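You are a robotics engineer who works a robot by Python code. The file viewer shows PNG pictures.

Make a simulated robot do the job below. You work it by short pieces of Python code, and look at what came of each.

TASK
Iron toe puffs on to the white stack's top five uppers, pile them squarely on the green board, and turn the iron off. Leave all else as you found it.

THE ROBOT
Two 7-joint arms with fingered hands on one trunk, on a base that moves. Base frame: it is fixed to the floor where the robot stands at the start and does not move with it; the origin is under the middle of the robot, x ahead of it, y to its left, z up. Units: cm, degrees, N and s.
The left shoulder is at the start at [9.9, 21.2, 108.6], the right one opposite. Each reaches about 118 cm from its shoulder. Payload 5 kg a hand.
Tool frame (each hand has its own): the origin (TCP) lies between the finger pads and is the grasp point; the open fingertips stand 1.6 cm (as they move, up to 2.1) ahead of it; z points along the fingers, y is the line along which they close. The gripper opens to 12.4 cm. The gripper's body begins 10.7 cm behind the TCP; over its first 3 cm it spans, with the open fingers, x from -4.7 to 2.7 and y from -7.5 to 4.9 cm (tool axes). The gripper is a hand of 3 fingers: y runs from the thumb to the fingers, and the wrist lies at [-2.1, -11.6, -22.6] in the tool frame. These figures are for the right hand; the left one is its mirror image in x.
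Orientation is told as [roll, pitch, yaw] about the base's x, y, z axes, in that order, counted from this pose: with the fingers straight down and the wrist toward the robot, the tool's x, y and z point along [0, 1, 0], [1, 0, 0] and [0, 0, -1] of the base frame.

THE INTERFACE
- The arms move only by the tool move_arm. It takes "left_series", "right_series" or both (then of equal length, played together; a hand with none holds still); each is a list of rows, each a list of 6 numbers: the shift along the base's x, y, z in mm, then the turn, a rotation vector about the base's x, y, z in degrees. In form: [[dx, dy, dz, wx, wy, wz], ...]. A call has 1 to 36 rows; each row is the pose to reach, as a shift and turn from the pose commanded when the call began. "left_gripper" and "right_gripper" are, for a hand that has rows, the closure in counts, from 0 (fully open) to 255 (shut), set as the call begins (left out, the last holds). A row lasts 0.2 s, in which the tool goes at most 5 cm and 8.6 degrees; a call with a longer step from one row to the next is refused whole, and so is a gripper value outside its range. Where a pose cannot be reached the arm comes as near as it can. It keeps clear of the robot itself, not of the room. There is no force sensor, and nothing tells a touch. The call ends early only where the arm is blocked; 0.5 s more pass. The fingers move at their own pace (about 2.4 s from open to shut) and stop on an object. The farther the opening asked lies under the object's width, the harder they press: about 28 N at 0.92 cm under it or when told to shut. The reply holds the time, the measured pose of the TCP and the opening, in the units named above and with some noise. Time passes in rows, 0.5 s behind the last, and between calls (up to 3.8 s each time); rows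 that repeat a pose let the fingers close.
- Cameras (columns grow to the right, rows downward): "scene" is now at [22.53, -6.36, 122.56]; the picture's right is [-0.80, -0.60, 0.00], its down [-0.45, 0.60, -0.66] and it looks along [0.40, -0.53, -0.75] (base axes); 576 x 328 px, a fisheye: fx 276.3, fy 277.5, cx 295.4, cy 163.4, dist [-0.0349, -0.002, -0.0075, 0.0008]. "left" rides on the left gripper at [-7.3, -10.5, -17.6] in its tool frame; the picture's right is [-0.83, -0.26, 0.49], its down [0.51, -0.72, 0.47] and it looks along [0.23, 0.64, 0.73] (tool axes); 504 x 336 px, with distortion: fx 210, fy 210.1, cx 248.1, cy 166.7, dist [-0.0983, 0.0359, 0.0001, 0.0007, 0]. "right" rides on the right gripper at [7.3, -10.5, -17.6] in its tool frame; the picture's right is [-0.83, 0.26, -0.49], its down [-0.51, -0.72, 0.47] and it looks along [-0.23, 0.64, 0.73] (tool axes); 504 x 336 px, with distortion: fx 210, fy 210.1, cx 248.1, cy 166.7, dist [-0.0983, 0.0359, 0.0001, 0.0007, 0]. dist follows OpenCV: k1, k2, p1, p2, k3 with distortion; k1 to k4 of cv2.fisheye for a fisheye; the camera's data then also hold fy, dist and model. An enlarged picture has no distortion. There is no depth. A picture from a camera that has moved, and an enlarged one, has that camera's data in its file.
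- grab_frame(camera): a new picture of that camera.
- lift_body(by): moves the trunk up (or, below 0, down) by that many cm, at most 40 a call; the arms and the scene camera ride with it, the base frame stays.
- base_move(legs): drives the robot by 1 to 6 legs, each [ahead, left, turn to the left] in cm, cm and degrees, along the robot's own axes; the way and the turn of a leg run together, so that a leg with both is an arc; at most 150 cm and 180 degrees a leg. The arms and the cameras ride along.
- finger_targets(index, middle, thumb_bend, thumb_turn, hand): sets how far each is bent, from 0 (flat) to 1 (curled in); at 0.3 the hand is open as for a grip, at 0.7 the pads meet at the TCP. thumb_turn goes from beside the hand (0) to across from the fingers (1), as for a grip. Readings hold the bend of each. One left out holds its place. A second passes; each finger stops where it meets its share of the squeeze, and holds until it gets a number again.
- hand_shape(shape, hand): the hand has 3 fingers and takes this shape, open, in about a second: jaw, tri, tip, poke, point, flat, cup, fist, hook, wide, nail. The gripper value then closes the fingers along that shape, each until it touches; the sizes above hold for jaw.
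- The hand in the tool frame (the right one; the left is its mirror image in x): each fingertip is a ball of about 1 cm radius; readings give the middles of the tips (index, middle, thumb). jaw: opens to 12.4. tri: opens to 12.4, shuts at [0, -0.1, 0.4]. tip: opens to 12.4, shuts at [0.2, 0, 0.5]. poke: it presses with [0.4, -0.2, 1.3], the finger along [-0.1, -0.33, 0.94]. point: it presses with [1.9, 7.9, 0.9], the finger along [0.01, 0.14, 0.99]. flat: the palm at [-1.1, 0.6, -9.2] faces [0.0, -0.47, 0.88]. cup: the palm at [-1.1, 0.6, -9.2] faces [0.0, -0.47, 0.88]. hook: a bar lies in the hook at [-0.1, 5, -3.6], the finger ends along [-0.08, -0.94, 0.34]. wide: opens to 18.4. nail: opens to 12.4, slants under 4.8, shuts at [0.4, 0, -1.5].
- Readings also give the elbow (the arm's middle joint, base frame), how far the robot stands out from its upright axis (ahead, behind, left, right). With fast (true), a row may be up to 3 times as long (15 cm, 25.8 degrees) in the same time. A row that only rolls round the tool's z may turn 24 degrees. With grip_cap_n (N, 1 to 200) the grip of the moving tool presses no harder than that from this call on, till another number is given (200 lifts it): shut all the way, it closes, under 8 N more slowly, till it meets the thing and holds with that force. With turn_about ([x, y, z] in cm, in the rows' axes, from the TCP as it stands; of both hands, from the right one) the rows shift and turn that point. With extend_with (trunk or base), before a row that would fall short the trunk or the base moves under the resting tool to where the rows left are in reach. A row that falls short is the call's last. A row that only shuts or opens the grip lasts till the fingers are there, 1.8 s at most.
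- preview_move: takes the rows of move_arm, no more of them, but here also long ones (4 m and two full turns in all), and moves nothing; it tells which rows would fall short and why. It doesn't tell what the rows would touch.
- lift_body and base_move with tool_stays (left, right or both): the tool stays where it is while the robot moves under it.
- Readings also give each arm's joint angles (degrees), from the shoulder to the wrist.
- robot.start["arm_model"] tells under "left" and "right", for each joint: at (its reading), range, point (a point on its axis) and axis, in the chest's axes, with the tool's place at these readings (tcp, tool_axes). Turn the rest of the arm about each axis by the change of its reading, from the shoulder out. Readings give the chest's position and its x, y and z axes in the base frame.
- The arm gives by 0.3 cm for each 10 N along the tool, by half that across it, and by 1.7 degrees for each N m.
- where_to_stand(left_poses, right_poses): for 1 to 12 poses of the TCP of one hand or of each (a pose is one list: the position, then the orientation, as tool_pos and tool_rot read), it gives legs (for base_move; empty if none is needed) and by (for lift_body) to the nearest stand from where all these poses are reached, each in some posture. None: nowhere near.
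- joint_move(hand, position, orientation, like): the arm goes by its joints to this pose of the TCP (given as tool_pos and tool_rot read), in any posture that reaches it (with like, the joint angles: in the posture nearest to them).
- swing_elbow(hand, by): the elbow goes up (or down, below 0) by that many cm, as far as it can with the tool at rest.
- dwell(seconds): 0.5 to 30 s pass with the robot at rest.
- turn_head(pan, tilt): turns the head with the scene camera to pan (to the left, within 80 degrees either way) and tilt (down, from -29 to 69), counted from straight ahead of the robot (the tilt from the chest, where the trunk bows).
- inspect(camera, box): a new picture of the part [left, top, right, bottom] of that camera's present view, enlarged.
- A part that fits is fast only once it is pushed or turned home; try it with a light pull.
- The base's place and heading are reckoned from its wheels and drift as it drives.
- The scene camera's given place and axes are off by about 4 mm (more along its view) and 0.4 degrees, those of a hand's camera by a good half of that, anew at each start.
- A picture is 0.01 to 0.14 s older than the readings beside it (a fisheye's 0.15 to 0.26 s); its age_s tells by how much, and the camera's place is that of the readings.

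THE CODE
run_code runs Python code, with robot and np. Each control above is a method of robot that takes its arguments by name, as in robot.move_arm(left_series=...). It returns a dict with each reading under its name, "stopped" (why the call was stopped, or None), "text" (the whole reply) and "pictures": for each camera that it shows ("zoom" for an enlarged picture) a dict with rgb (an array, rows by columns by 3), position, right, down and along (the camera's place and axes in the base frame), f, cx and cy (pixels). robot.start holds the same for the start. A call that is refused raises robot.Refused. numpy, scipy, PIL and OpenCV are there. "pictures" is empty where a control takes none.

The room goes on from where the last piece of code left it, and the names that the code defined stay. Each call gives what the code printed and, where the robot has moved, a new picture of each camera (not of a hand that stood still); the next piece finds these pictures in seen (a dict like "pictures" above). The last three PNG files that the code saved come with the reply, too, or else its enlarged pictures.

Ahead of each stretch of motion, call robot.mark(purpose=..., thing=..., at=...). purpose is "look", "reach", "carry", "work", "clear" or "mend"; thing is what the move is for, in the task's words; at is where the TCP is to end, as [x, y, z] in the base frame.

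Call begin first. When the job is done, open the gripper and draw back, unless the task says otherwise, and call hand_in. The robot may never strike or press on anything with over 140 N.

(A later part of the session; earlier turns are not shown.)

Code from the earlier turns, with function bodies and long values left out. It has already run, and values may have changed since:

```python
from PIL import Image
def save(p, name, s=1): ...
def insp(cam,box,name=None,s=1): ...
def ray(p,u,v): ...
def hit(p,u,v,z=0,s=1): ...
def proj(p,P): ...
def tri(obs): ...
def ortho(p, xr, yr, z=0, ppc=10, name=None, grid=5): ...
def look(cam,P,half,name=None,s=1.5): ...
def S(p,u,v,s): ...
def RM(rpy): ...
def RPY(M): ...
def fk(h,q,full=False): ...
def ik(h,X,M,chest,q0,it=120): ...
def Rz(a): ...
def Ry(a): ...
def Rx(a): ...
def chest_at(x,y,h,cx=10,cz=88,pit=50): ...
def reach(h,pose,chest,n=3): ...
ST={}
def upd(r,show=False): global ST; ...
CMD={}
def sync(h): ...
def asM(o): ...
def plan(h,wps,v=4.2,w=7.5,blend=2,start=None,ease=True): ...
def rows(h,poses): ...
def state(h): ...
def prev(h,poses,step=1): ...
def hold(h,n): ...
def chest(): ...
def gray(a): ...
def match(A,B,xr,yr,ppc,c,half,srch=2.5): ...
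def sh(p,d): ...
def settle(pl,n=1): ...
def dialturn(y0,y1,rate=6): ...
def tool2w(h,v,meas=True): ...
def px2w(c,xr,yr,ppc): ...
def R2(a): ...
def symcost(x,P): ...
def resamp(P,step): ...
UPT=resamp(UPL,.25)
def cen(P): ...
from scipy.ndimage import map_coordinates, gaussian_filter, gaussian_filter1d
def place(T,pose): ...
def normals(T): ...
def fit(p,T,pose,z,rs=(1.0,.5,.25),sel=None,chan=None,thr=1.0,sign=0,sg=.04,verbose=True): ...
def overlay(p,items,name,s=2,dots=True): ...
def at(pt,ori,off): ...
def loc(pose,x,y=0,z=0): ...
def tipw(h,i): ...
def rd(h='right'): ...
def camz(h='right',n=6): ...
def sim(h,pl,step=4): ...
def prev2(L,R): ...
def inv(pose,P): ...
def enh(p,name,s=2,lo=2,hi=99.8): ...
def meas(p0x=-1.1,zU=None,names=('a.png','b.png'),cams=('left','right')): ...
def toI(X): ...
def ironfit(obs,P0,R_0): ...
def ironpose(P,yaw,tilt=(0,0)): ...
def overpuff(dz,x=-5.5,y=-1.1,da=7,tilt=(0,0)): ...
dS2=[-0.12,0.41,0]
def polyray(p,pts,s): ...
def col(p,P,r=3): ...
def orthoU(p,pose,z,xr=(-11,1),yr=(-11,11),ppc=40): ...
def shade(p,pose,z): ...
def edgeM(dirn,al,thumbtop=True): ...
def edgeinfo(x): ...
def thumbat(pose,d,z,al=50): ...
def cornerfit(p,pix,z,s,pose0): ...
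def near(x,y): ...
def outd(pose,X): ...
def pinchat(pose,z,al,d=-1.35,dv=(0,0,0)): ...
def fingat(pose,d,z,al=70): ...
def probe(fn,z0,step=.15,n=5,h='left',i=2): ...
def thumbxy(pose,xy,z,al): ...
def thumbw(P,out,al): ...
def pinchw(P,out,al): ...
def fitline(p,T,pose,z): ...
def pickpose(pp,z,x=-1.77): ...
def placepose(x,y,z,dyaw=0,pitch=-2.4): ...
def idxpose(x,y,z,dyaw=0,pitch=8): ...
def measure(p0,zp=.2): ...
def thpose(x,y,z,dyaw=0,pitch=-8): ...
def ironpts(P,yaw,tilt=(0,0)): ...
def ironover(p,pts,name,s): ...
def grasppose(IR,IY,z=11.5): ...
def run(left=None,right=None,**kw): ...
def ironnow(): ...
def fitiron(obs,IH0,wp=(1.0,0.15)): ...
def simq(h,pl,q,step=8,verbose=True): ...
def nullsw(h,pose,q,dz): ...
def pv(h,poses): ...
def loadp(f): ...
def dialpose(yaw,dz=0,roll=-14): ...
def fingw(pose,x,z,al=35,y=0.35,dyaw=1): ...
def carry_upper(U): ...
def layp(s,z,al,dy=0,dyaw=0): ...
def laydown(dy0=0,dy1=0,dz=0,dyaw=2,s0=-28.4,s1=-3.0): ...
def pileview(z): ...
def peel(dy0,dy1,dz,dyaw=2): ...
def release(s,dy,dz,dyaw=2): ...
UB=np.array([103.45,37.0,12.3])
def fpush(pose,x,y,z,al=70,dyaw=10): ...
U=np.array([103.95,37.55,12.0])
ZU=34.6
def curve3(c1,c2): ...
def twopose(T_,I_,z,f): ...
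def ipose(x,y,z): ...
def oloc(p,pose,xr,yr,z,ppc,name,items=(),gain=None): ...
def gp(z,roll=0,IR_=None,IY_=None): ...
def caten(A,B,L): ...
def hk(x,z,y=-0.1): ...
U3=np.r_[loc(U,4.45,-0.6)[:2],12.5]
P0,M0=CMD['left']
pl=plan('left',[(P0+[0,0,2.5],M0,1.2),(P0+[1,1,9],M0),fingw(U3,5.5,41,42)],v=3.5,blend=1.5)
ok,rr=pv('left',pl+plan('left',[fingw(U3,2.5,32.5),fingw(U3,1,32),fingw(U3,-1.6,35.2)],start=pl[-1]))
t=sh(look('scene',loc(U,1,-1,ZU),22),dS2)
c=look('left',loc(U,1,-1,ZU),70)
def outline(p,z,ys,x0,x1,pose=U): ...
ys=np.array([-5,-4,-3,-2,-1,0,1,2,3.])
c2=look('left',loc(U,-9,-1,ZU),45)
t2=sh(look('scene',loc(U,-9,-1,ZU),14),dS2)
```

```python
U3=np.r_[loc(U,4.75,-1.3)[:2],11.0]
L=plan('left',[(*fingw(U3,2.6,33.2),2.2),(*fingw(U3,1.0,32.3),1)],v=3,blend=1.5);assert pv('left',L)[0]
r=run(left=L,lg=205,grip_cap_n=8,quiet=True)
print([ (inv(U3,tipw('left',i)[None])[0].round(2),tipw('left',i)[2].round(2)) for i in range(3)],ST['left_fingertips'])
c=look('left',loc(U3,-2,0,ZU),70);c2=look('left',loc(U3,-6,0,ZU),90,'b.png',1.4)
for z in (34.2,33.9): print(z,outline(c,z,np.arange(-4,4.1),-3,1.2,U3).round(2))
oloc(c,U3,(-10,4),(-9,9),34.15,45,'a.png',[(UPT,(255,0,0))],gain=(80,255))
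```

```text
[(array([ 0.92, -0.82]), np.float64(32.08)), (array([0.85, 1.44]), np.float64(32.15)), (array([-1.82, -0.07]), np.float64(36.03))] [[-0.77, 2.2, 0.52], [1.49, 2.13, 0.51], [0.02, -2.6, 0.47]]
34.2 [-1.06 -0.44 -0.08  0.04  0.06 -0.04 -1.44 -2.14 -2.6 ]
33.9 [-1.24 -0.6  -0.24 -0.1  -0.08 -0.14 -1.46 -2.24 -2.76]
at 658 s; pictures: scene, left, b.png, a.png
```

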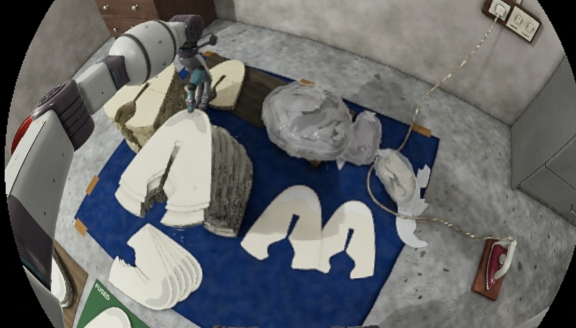

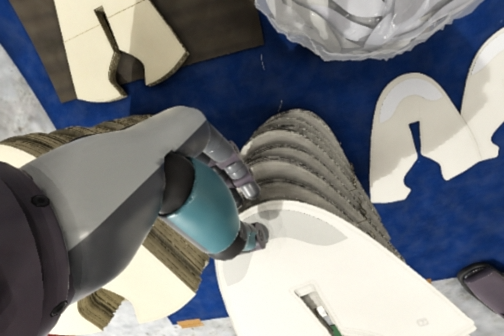

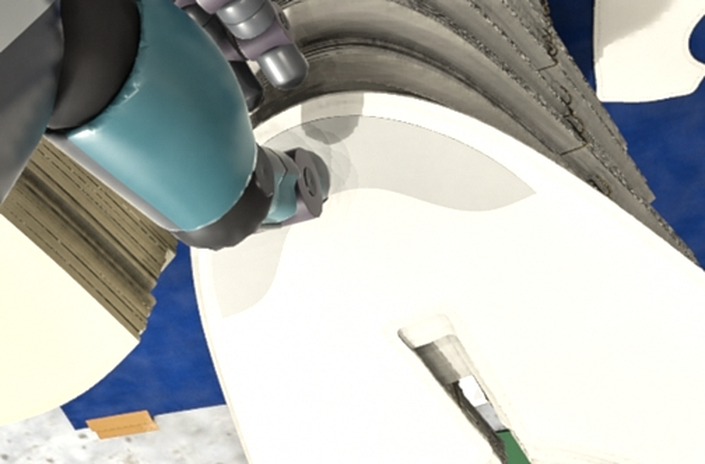

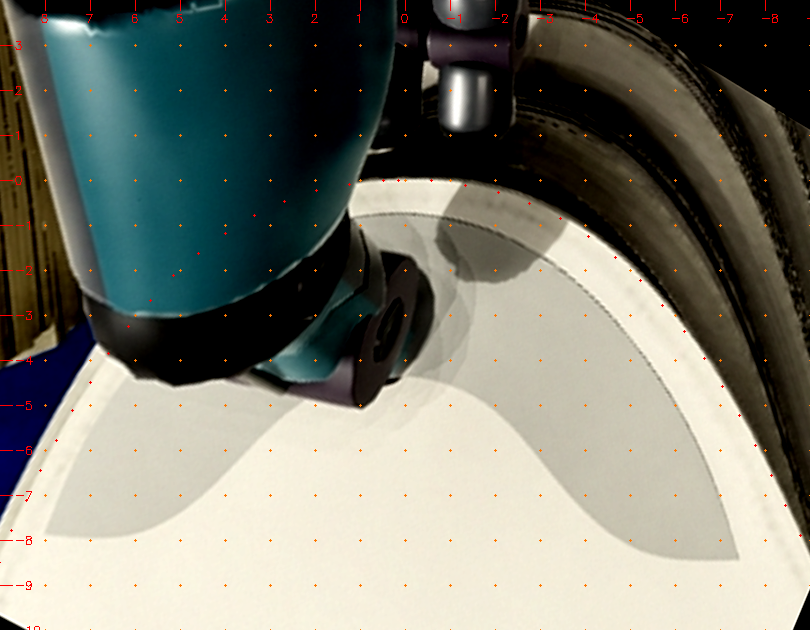

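```python
fw=lambda x,z: fingw(U3,x,z,y=0.0)
L=plan('left',[fw(-.2,32.8),fw(-.3,33.9),fw(-.5,35.0),fw(-.7,35.7)],v=.7,blend=1)
r=run(left=L,quiet=True)
print([ (inv(U3,tipw('left',i)[None])[0].round(2),tipw('left',i)[2].round(2)) for i in range(3)])
c2=look('left',loc(U3,-3,0,ZU+1),60,'a.png',1.5)
t=look('scene',loc(U3,-3,-2,ZU+1),20,'b.png',1.4)
```

```text
[(array([-0.85, -1.09]), np.float64(35.66)), (array([-0.74,  1.25]), np.float64(35.75)), (array([-3.34, -0.41]), np.float64(39.56))]
at 660 s; pictures: scene, left, a.png, b.png
```

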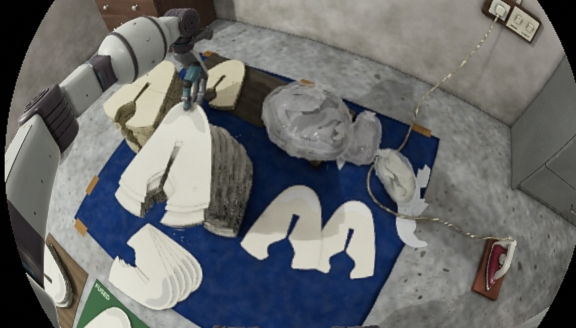

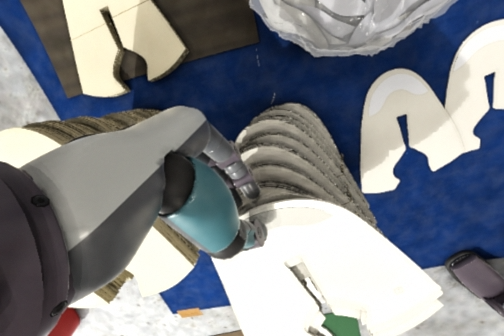

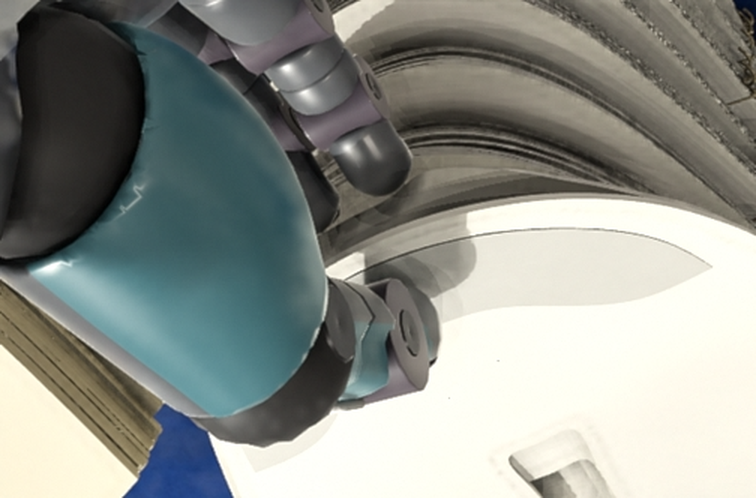

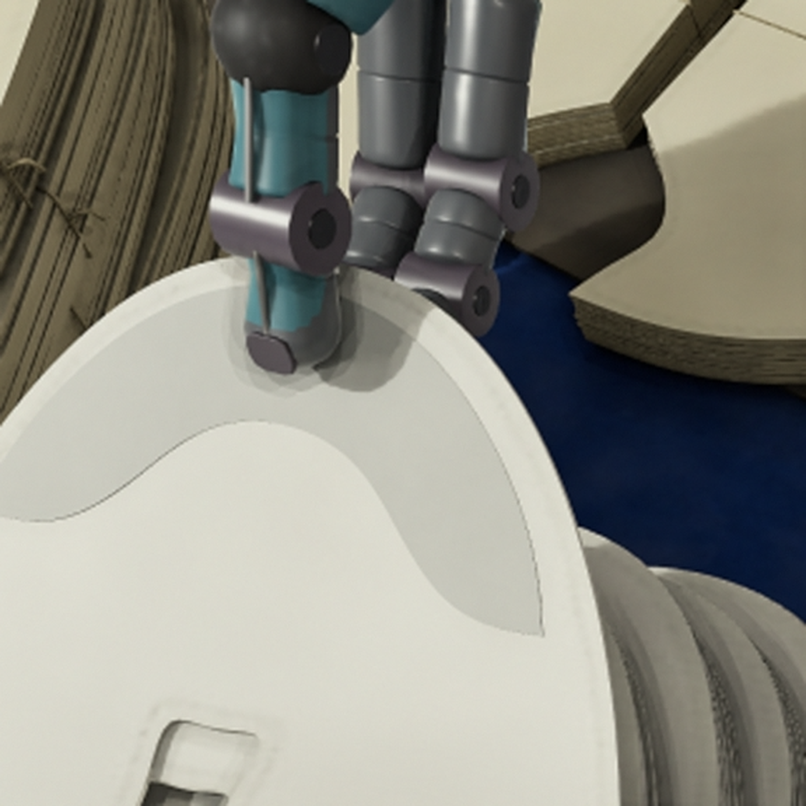

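```python
tS=sh(t,dS2)
print('idx px',(proj(c2,tipw('left',0))[0]+.5)*1.5,'mid',(proj(c2,tipw('left',1))[0]+.5)*1.5,'th',(proj(c2,tipw('left',2))[0]+.5)*1.5)
print('scene idx px',(proj(tS,tipw('left',0))[0]+.5)*1.4,'mid',(proj(tS,tipw('left',1))[0]+.5)*1.4,'th',(proj(tS,tipw('left',2))[0]+.5)*1.4)
X,e=tri([S(tS,544,636,1.4),S(c2,711,266,1.5)]);print('wing tip',inv(U3,X[None]),X[2],e)
X,e=tri([S(tS,258,733,1.4),S(c2,578,428,1.5)]);print('slot corner',inv(U3,X[None]),X[2],e)
for z in (34.2,35,35.8,36.6,37.4,38.2):
    print(z,'left',[inv(U3,hit(c2,u,v,z,1.5)[None])[0].round(2) for u,v in ((340,255),(380,236),(440,214),(500,202),(560,196))])
    print(z,'scen',[inv(U3,hit(tS,u,v,z,1.4)[None])[0].round(2) for u,v in ((220,260),(350,270),(400,285),(450,318),(500,380))])
```

```text
idx px [371.08 164.72] mid [297.45 202.84] th [393.68 331.49]
scene idx px [426.03 344.7 ] mid [341.42 325.1 ] th [307.81 313.75]
wing tip [[-8.6  -7.33]] 35.2677422378522 [0.1555517512350251, 0.15555175123502213]
slot corner [[-12.36  -1.23]] 34.58879956749023 [0.23170693699458658, 0.23170693699459702]
34.2 left [array([-3.44,  1.77]), array([-3.51,  0.38]), array([-3.79, -1.54]), array([-4.34, -3.24]), array([-5.04, -4.81])]
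34.2 scen [array([1.83, 6.38]), array([2.21, 2.81]), array([1.99, 1.29]), array([ 1.19, -0.45]), array([-0.52, -2.53])]
35 left [array([-3.07,  1.44]), array([-3.14,  0.1 ]), array([-3.41, -1.75]), array([-3.94, -3.39]), array([-4.62, -4.9 ])]
35 scen [array([1.23, 5.78]), array([1.61, 2.25]), array([1.39, 0.75]), array([ 0.6 , -0.97]), array([-1.09, -3.01])]
35.8 left [array([-2.71,  1.11]), array([-2.77, -0.19]), array([-3.03, -1.96]), array([-3.54, -3.54]), array([-4.19, -5.  ])]
35.8 scen [array([0.63, 5.18]), array([1. , 1.7]), array([0.79, 0.22]), array([ 0.01, -1.48]), array([-1.66, -3.5 ])]
36.6 left [array([-2.34,  0.77]), array([-2.4 , -0.47]), array([-2.65, -2.18]), array([-3.14, -3.69]), array([-3.77, -5.09])]
36.6 scen [array([0.03, 4.58]), array([0.4 , 1.14]), array([ 0.19, -0.32]), array([-0.58, -1.99]), array([-2.23, -3.98])]
37.4 left [array([-1.97,  0.44]), array([-2.03, -0.75]), array([-2.27, -2.39]), array([-2.74, -3.84]), array([-3.35, -5.19])]
37.4 scen [array([-0.57,  3.98]), array([-0.2 ,  0.59]), array([-0.41, -0.85]), array([-1.17, -2.5 ]), array([-2.8 , -4.47])]
38.2 left [array([-1.6 ,  0.11]), array([-1.66, -1.03]), array([-1.89, -2.6 ]), array([-2.34, -4.  ]), array([-2.92, -5.29])]
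38.2 scen [array([-1.17,  3.38]), array([-0.81,  0.04]), array([-1.01, -1.38]), array([-1.76, -3.01]), array([-3.37, -4.95])]
at 660 s; pictures: none, as the robot has not moved
```

```python
def curvematch(pA,ptsA,sA,pB,ptsB,sB,zr=(33,42)):
    B=np.array(ptsB,float);tt=np.linspace(0,len(B)-1,400);Bi=np.stack([np.interp(tt,np.arange(len(B)),B[:,j]) for j in (0,1)],-1)
    for u,v in ptsA:
        best=None
        for z in np.arange(*zr,.05):
            X=hit(pA,u,v,z,sA);q=(proj(pB,X)[0]+.5)*sB-.5;d=np.linalg.norm(Bi-q,axis=1).min()
            if best is None or d<best[0]: best=(d,X)
        print((u,v),inv(U3,best[1][None])[0].round(2),best[1][2].round(2),round(best[0],1))
curvematch(c2,[(350,280),(400,255),(440,243),(480,234),(520,229),(600,229),(660,243)],1.5,tS,[(60,385),(130,320),(180,298),(240,287),(345,297),(390,318),(430,352),(470,402),(500,455),(525,520),(540,580),(544,636)],1.4)
c3=look('left',(tipw('left',0)+tipw('left',1))/2+[-1,0,1],30,'a.png',1.6)
t=look('scene',loc(U3,-3,-2,ZU+1),20,'b.png',1.4)
```

```text
(350, 280) [-2.08  0.08] 38.7 0.2
(400, 255) [-2.18 -1.29] 38.55 0.4
(440, 243) [-2.52 -2.22] 38.3 0.6
(480, 234) [-2.98 -3.09] 37.95 0.1
(520, 229) [-3.57 -3.92] 37.55 0.4
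(600, 229) [-5.34 -5.48] 36.25 0.8
(660, 243) [-7.89 -6.55] 34.15 1.0
at 660 s; pictures: a.png, b.png
```

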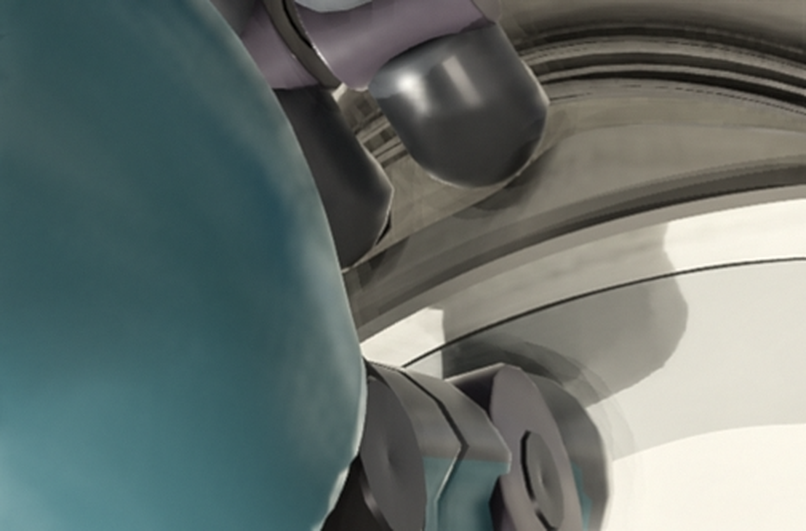

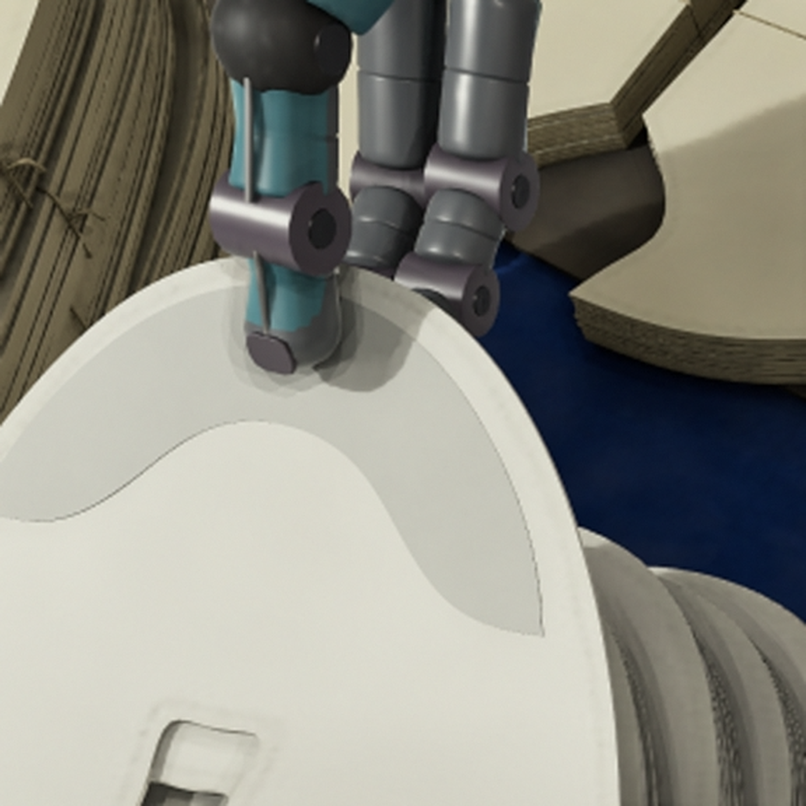

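```python
L=plan('left',[fw(-.6,36.5),fw(-.65,37.3)],v=.5,blend=1)
r=run(left=L,quiet=True)
print([ (inv(U3,tipw('left',i)[None])[0].round(2),tipw('left',i)[2].round(2)) for i in range(3)])
c3=look('left',(tipw('left',0)+tipw('left',1))/2+[-1,0,1],45,'a.png',1.6)
t=look('scene',loc(U3,-3,-2,ZU+1),20,'b.png',1.4)
```

```text
[(array([-0.82, -1.16]), np.float64(37.21)), (array([-0.85,  1.13]), np.float64(37.22)), (array([-3.3 , -0.48]), np.float64(41.11))]
at 661 s; pictures: scene, left, a.png, b.png
```

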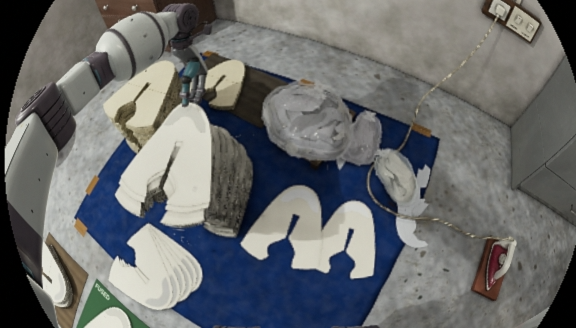

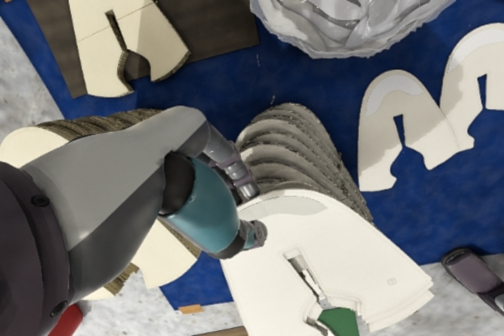

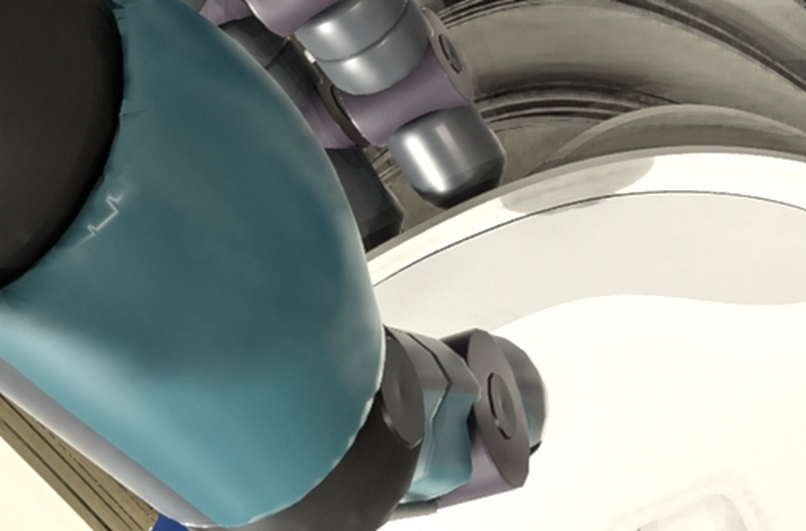

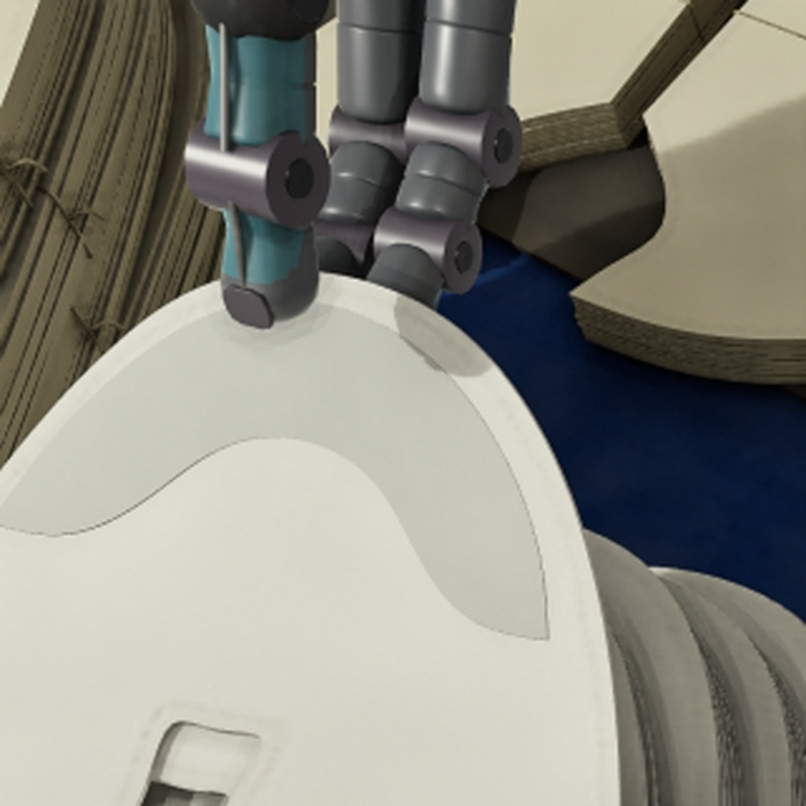

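```python
L=plan('left',[fw(-.95,36.7),fw(-1.75,36.2)],v=.45,blend=1)
r=run(left=L,quiet=True)
print([ (inv(U3,tipw('left',i)[None])[0].round(2),tipw('left',i)[2].round(2)) for i in range(3)])
c3=look('left',(tipw('left',0)+tipw('left',1))/2+[-1,0,1],45,'a.png',1.6)
t=look('scene',loc(U3,-3,-2,ZU+1),20,'b.png',1.4)
```

```text
[(array([-1.77, -1.22]), np.float64(36.24)), (array([-1.8 ,  1.07]), np.float64(36.25)), (array([-4.25, -0.54]), np.float64(40.14))]
at 663 s; pictures: scene, left, a.png, b.png
```

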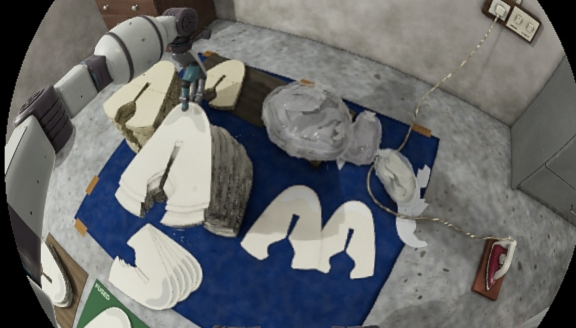

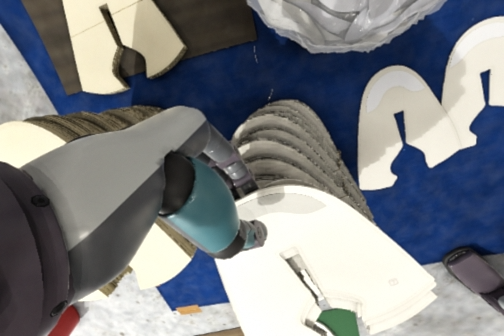

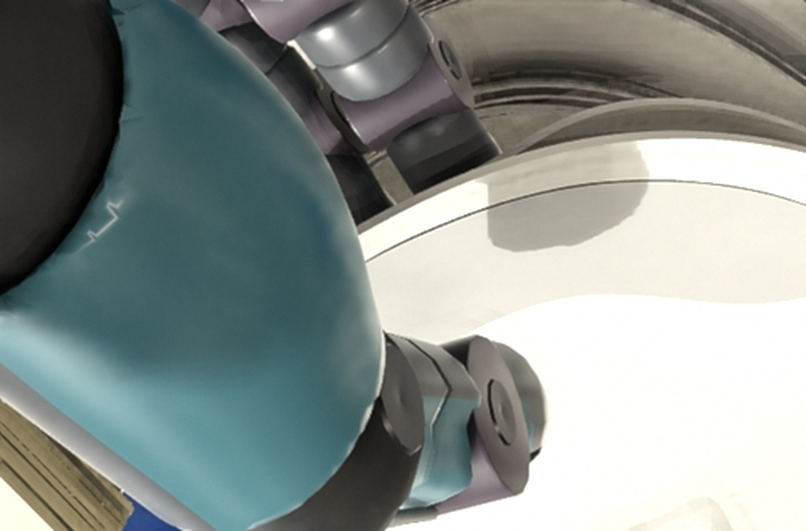

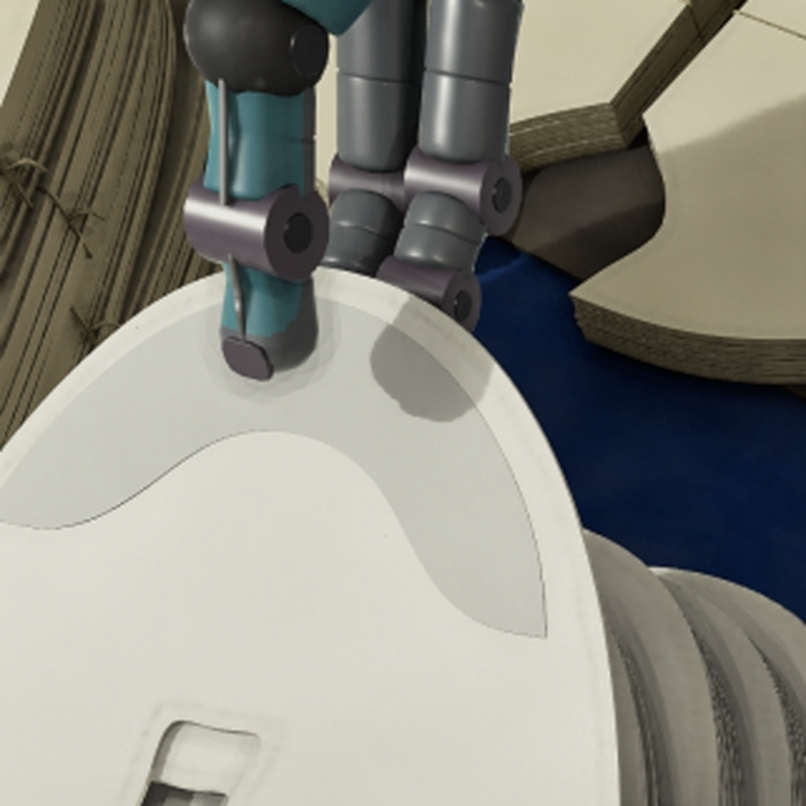

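```python
tS=sh(t,dS2)
Pt=np.array(ST['left_tool_pos']);Mt=RM(ST['left_tool_rot'])
def intool(p,u,v,s,y):
    o,d=ray(p,(u+.5)/s-.5,(v+.5)/s-.5);o=Mt.T@(o-Pt);d=Mt.T@d;return o+d*(y-o[1])/d[1]
for y in (1.1,0.3): print(y,[intool(c3,u,v,1.6,y).round(2) for u,v in ((365,222),(420,194),(500,160),(600,135))])
curvematch(c3,[(370,258),(420,232),(490,205),(560,188),(640,180)],1.6,tS,[(60,400),(130,345),(180,320),(240,303),(330,302),(390,320),(430,352),(470,402),(500,455),(525,520),(540,580),(546,636)],1.4)
print(ST['left_fingertips'])
```

```text
1.1 [array([ 0.57,  1.1 , -0.6 ]), array([-0.56,  1.1 , -0.5 ]), array([-2.07,  1.1 , -0.18]), array([-3.72,  1.1 ,  0.71])]
0.3 [array([ 0.04,  0.3 , -1.75]), array([-1.01,  0.3 , -1.66]), array([-2.43,  0.3 , -1.36]), array([-3.96,  0.3 , -0.54])]
(370, 258) [-1.97  0.26] 38.25 0.9
(420, 232) [-2.01 -0.76] 38.2 0.4
(490, 205) [-2.3  -2.02] 37.95 0.2
(560, 188) [-2.88 -3.12] 37.4 0.6
(640, 180) [-3.86 -4.27] 36.55 0.9
[[-0.77, 2.2, 0.52], [1.52, 2.2, 0.5], [-0.05, -2.41, 0.3]]
at 663 s; pictures: none, as the robot has not moved
```

```python
r=run(left=[L[-1]],lg=255,quiet=True)
print(ST['left_fingertips'],ST['left_gripper_width'])
robot.mark(purpose="carry",thing="third upper",at=[31.1,45.2,3.7])
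def peelwps(U): return [(*pinchw(loc(U,-3.8,0,43.5),U[2]+1,38),2.6),(*pinchw(loc(U,-9.8,0,52.5),U[2]+1,50),3.3),(*pinchw(loc(U,-18.6,0,59.8),U[2],60),3.3),(*pinchw(loc(U,-25.5,0,63.5),U[2],62),3.0),(*pinchw(loc(U,-27,1,69),U[2]-2,62),3.0)]
rest=[pinchw([60,46,64],0,58),pinchw([32,48,48],-3,55),pinchw([14,47.2,37],-4,52)]
pl=plan('left',peelwps(U3)[:2],v=3,blend=1.5)
ok,rr=pv('left',plan('left',peelwps(U3)+rest,v=4.2));print(ok,rr['text'][:300])
r=run(left=pl,quiet=True);print(ST['left_fingertips'],ST['left_gripper_width'])
t=look('scene',loc(U3,-12,-2,ZU+6),50,'b.png',1.4)
c=robot.grab_frame(camera='left')['pictures']['left'];save(c,'a.png',2)
```

```text
[[-0.94, 0.67, 0.52], [1.51, 0.69, 0.63], [0.02, -1.57, 0.46]] 0.0
True every row is in reach
left fingertips at the last pose, as now bent (base frame): [[14.4, 46.3, 36.4], [14.5, 48.6, 36.4], [12.7, 47.2, 38.0]]
[[-0.75, 0.68, 0.54], [1.56, 0.75, 0.55], [-0.01, -1.58, 0.47]] 0.0
at 666 s; pictures: scene, left, b.png, a.png
```

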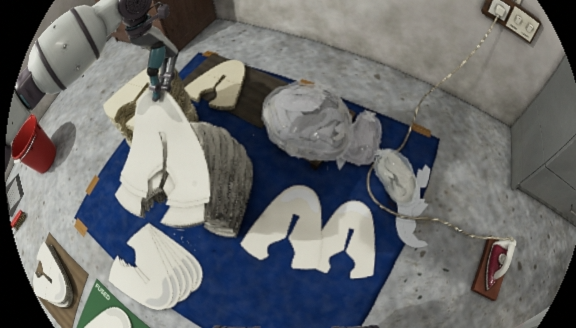

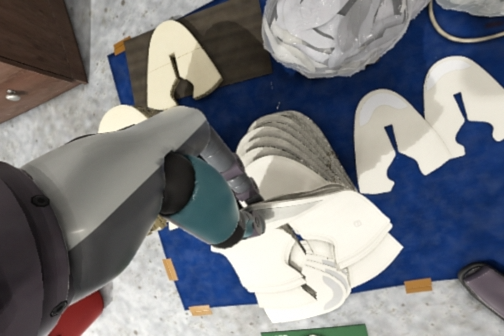

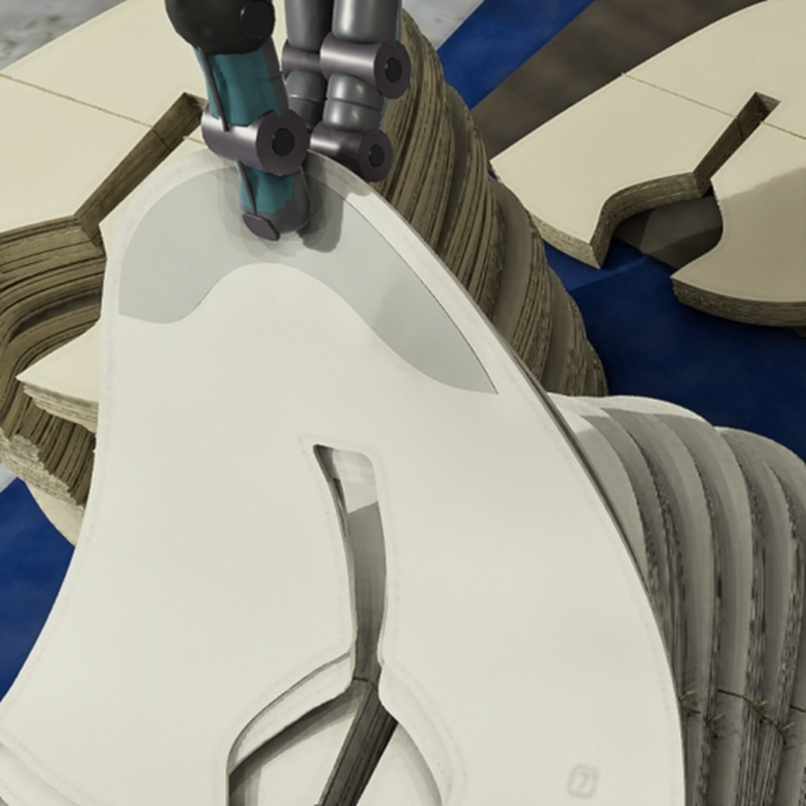

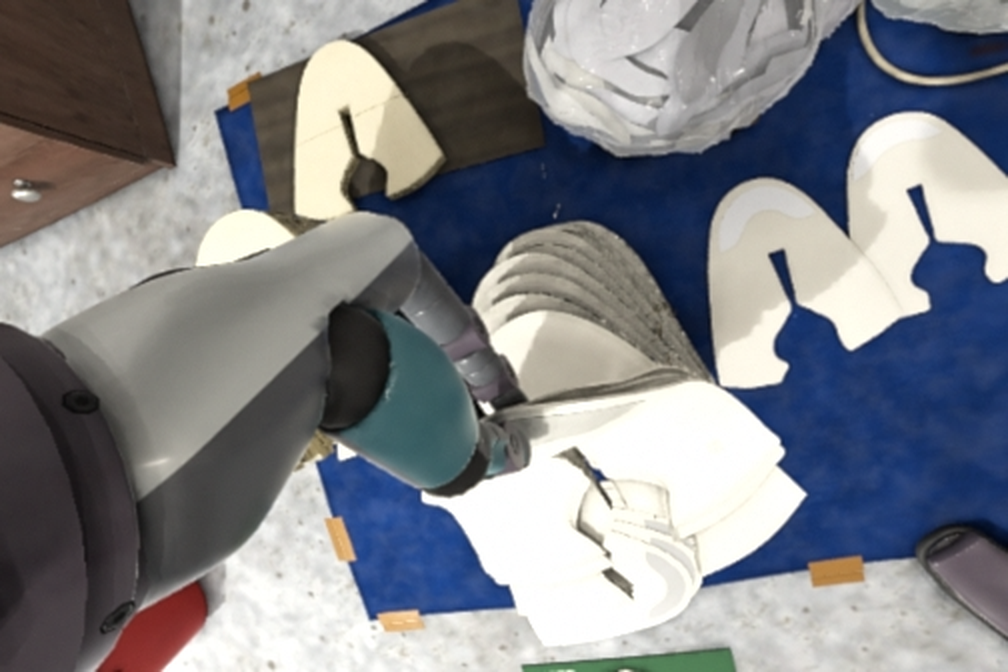

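```python
UBl=UB+[.3,-.3,0]
print(inv(UBl,U3[None]))
U3n=np.r_[loc(UBl,1.9,0.0)[:2],12.0]
robot.mark(purpose="mend",thing="white stack's loose uppers",at=list(map(float,pinchw(loc(U3n,-2.35,0,37.1),13,29)[0])))
wps=[(*pinchw(loc(U3,-4.2,0,43.3),12,37),3),(*pinchw(loc(U3,-2.7,0,38.3),12,30),2),(*pinchw(loc(U3,-3.2,0.2,37.1),12,28),1),(*pinchw(loc(U3n,-2.35,0,37.0),13,28),.7)]
pl=plan('left',wps,v=3,blend=1.5);ok,rr=pv('left',pl);print(ok,rr['text'][:300])
assert ok
r=run(left=pl,quiet=True);print(ST['left_fingertips'],ST['left_gripper_width'])
ps=look('scene',loc(U,-11,0,ZU),62);p=sh(ps,dS2)
oloc(p,UB,(-33,6),(-18,18),ZU,24,'b.png',[(UPT,(255,0,0))],gain=(60,255))
c=look('left',loc(U3n,-6,0,ZU),90,'a.png',1.5)
```

```text
[[ 5.12 -0.54]]
True every row is in reach
left fingertips at the last pose, as now bent (base frame): [[103.7, 35.8, 36.3], [103.1, 38.2, 36.3], [102.6, 36.4, 38.4]]
[[-0.75, 0.68, 0.54], [1.52, 0.62, 0.58], [-0.01, -1.58, 0.47]] 0.0
at 669 s; pictures: scene, left, b.png, a.png
```

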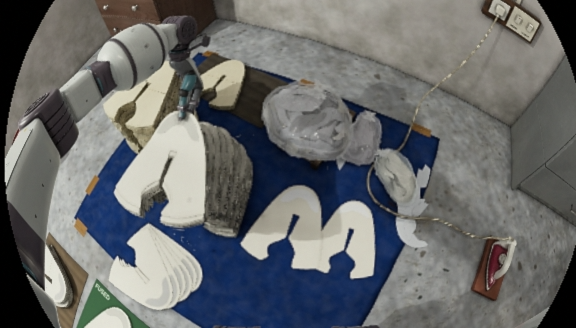

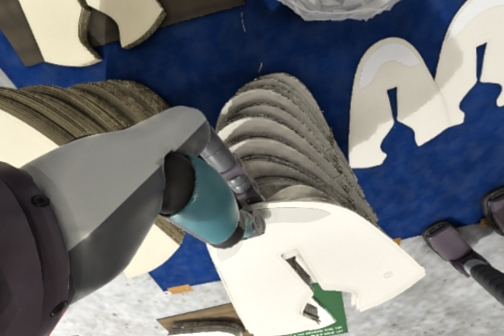

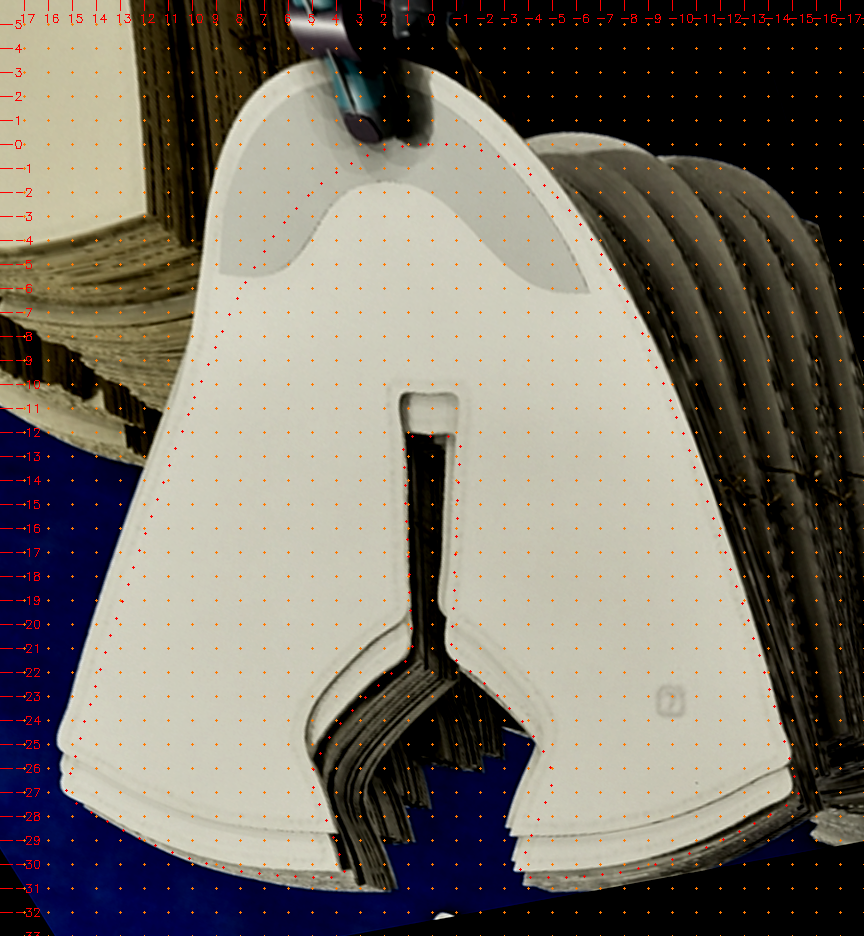

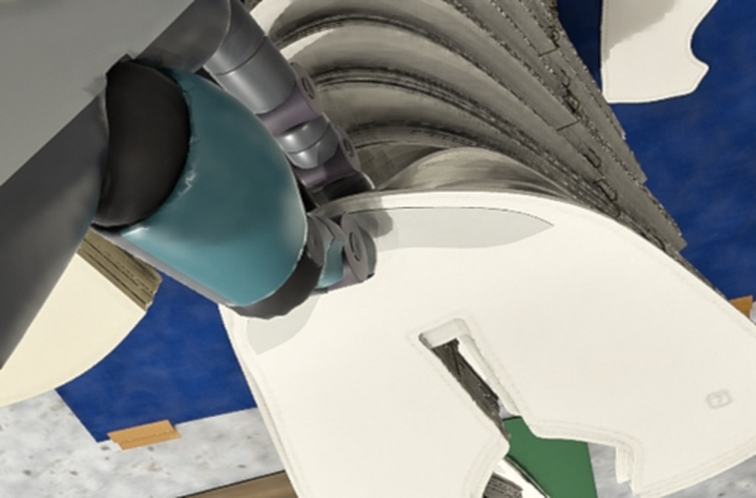

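```python
U3n=np.r_[loc(UBl,1.75,0.0)[:2],12.0]
r=upd(robot.finger_targets(thumb_bend=0.55,hand='left'));print(ST['left_fingertips'])
F3=(np.array(ST['left_fingertips'][0])+np.array(ST['left_fingertips'][1]))/2
def f3(x,z,al=33,y=0): return at(loc(U3n,x,y,z),RM([0,90-al,13]),F3)
def rep(): print([ (inv(U3n,tipw('left',i)[None])[0].round(2),tipw('left',i)[2].round(2)) for i in range(3)])
rep()
r=run(left=plan('left',[f3(-.8,37.5)],v=.5,blend=1),quiet=True);rep()
c3=look('left',loc(U3n,-2,-2,ZU+2),60,'a.png',1.6)
t=look('scene',loc(U3n,-7,-2,ZU+1),26,'b.png',1.4)
```

```text
[[-0.75, -0.23, 0.3], [1.49, 0.09, 0.3], [0.26, -3.42, 0.35]]
[(array([-2.12, -0.79]), np.float64(37.41)), (array([-1.99,  1.45]), np.float64(37.13)), (array([-3.69,  0.19]), np.float64(40.2))]
[(array([-0.82, -1.17]), np.float64(37.46)), (array([-0.68,  1.07]), np.float64(37.19)), (array([-2.87, -0.08]), np.float64(40.19))]
at 672 s; pictures: scene, left, a.png, b.png
```

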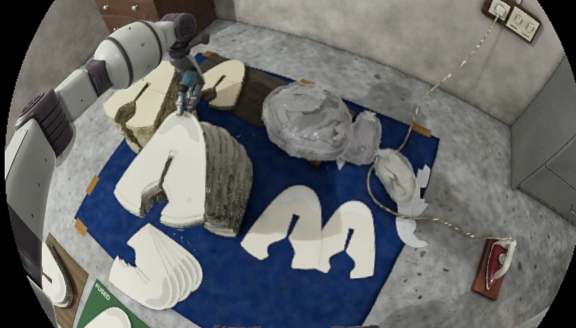

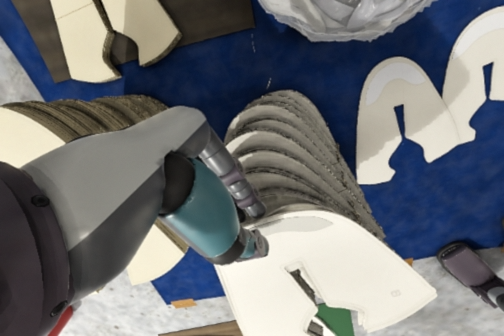

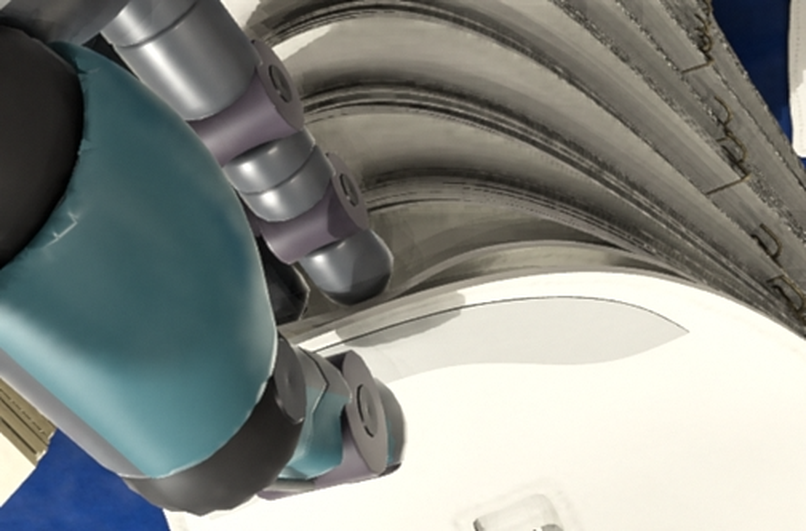

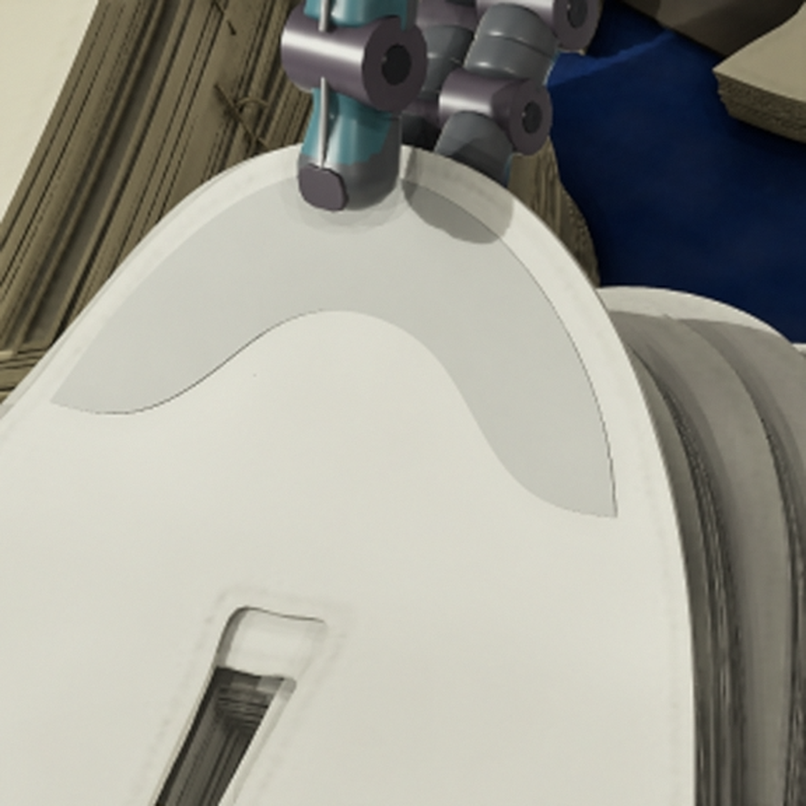

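```python
def tipzoom(name='a.png'):
    c=look('left',tipw('left',0)+[-.5,-1,0],24);im=np.clip((c['rgb'].astype(float)/255)**.75*255,0,255).astype(np.uint8);Image.fromarray(im).resize((int(im.shape[1]*1.7),int(im.shape[0]*1.7)),Image.LANCZOS).save(name);return c
cz=tipzoom()
tS=sh(t,dS2)
curvematch(c3,[(330,346),(400,323),(460,308),(520,299),(580,299),(640,311)],1.6,tS,[(52,403),(130,300),(200,225),(280,183),(400,178),(460,203),(500,235),(550,300),(590,380),(610,460),(617,517)],1.4)
```

```text
(330, 346) [-5.47  0.38] 38.6 1.0
(400, 323) [-5.84 -1.26] 38.4 1.0
(460, 308) [-6.46 -2.53] 37.95 0.5
(520, 299) [-7.36 -3.72] 37.3 0.7
(580, 299) [-8.66 -4.86] 36.45 0.7
(640, 311) [-10.69  -5.92] 35.15 0.3
at 672 s; pictures: a.png
```

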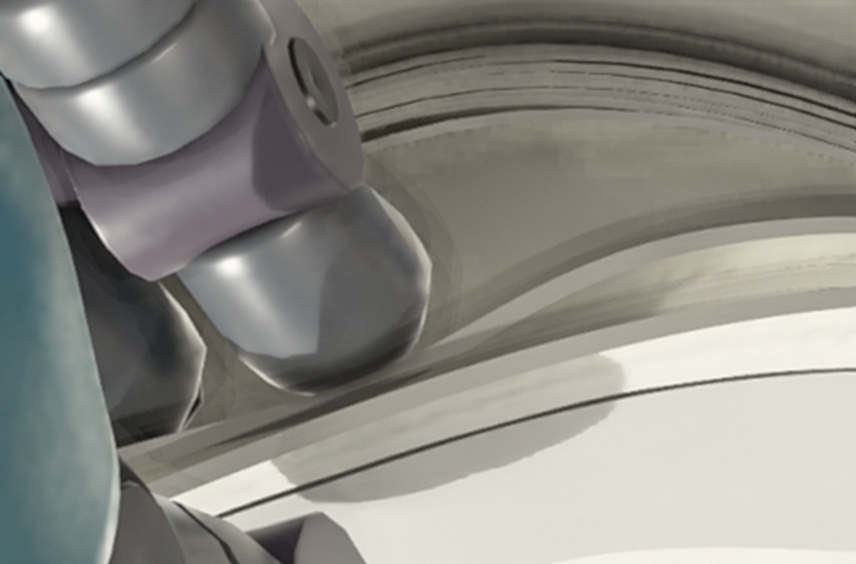

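```python
r=run(left=plan('left',[f3(-.25,37.6)],v=.3,blend=1),quiet=True);rep()
cz=tipzoom()
c3=look('left',loc(U3n,-2,-2,ZU+2),60,'c.png',1.6)
t=look('scene',loc(U3n,-7,-2,ZU+1),26,'b.png',1.4)
```

```text
[(array([-0.39, -1.12]), np.float64(37.64)), (array([-0.26,  1.12]), np.float64(37.37)), (array([-2.44, -0.03]), np.float64(40.37))]
at 673 s; pictures: scene, left, a.png, c.png, b.png
```

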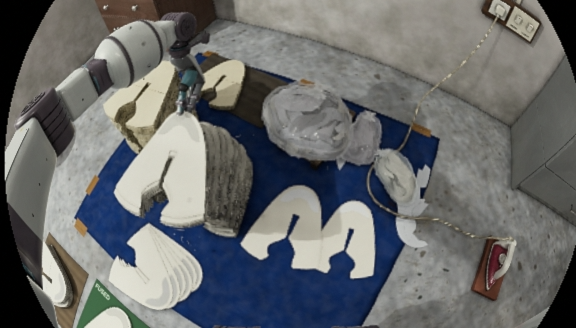

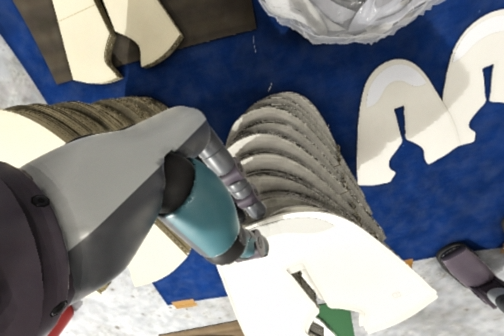

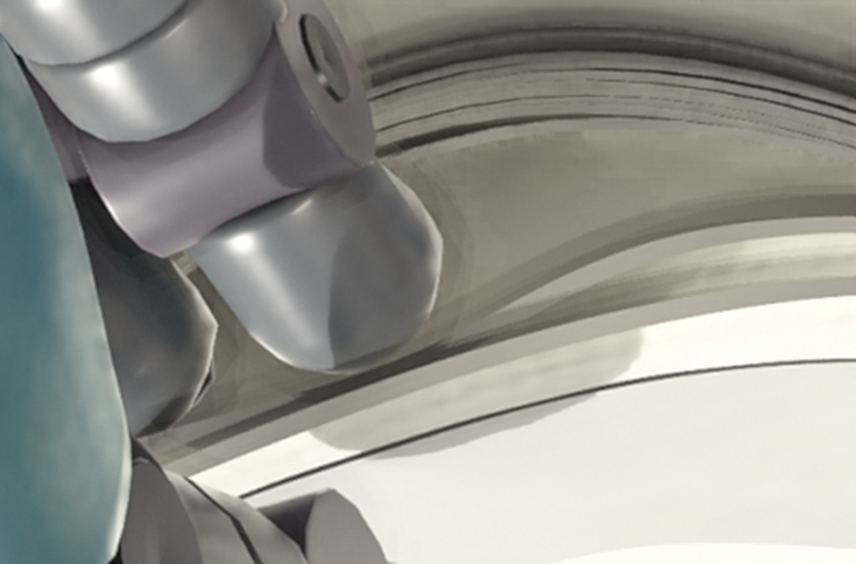

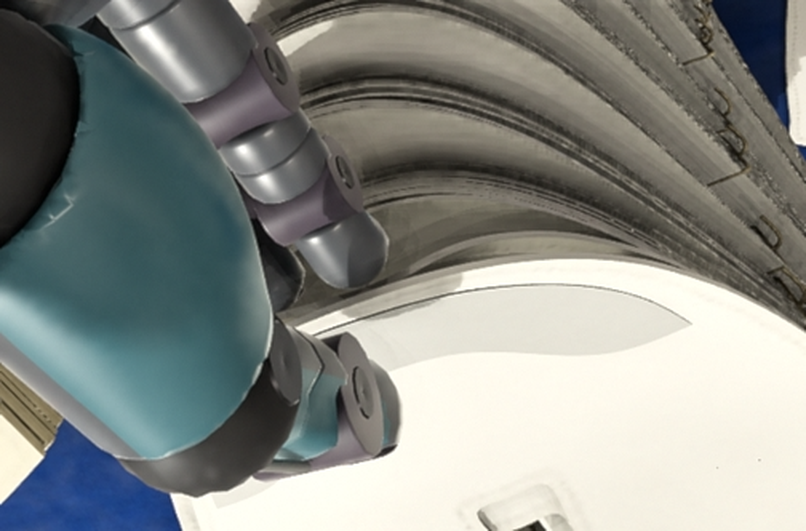

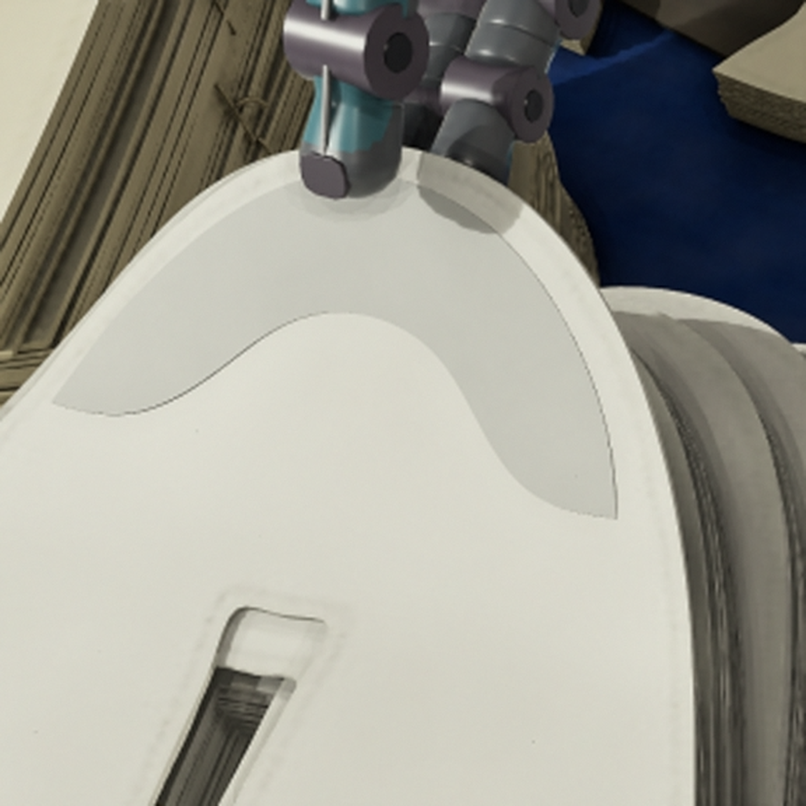

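```python
r=run(left=plan('left',[f3(.15,37.6)],v=.3,blend=1),quiet=True);rep()
cz=tipzoom()
c3=look('left',loc(U3n,-2,-2,ZU+2),60,'c.png',1.6)
t=look('scene',loc(U3n,-7,-2,ZU+1),26,'b.png',1.4)
```

```text
[(array([ 0.09, -1.07]), np.float64(37.75)), (array([0.22, 1.17]), np.float64(37.48)), (array([-1.96,  0.02]), np.float64(40.48))]
at 674 s; pictures: scene, left, a.png, c.png, b.png
```

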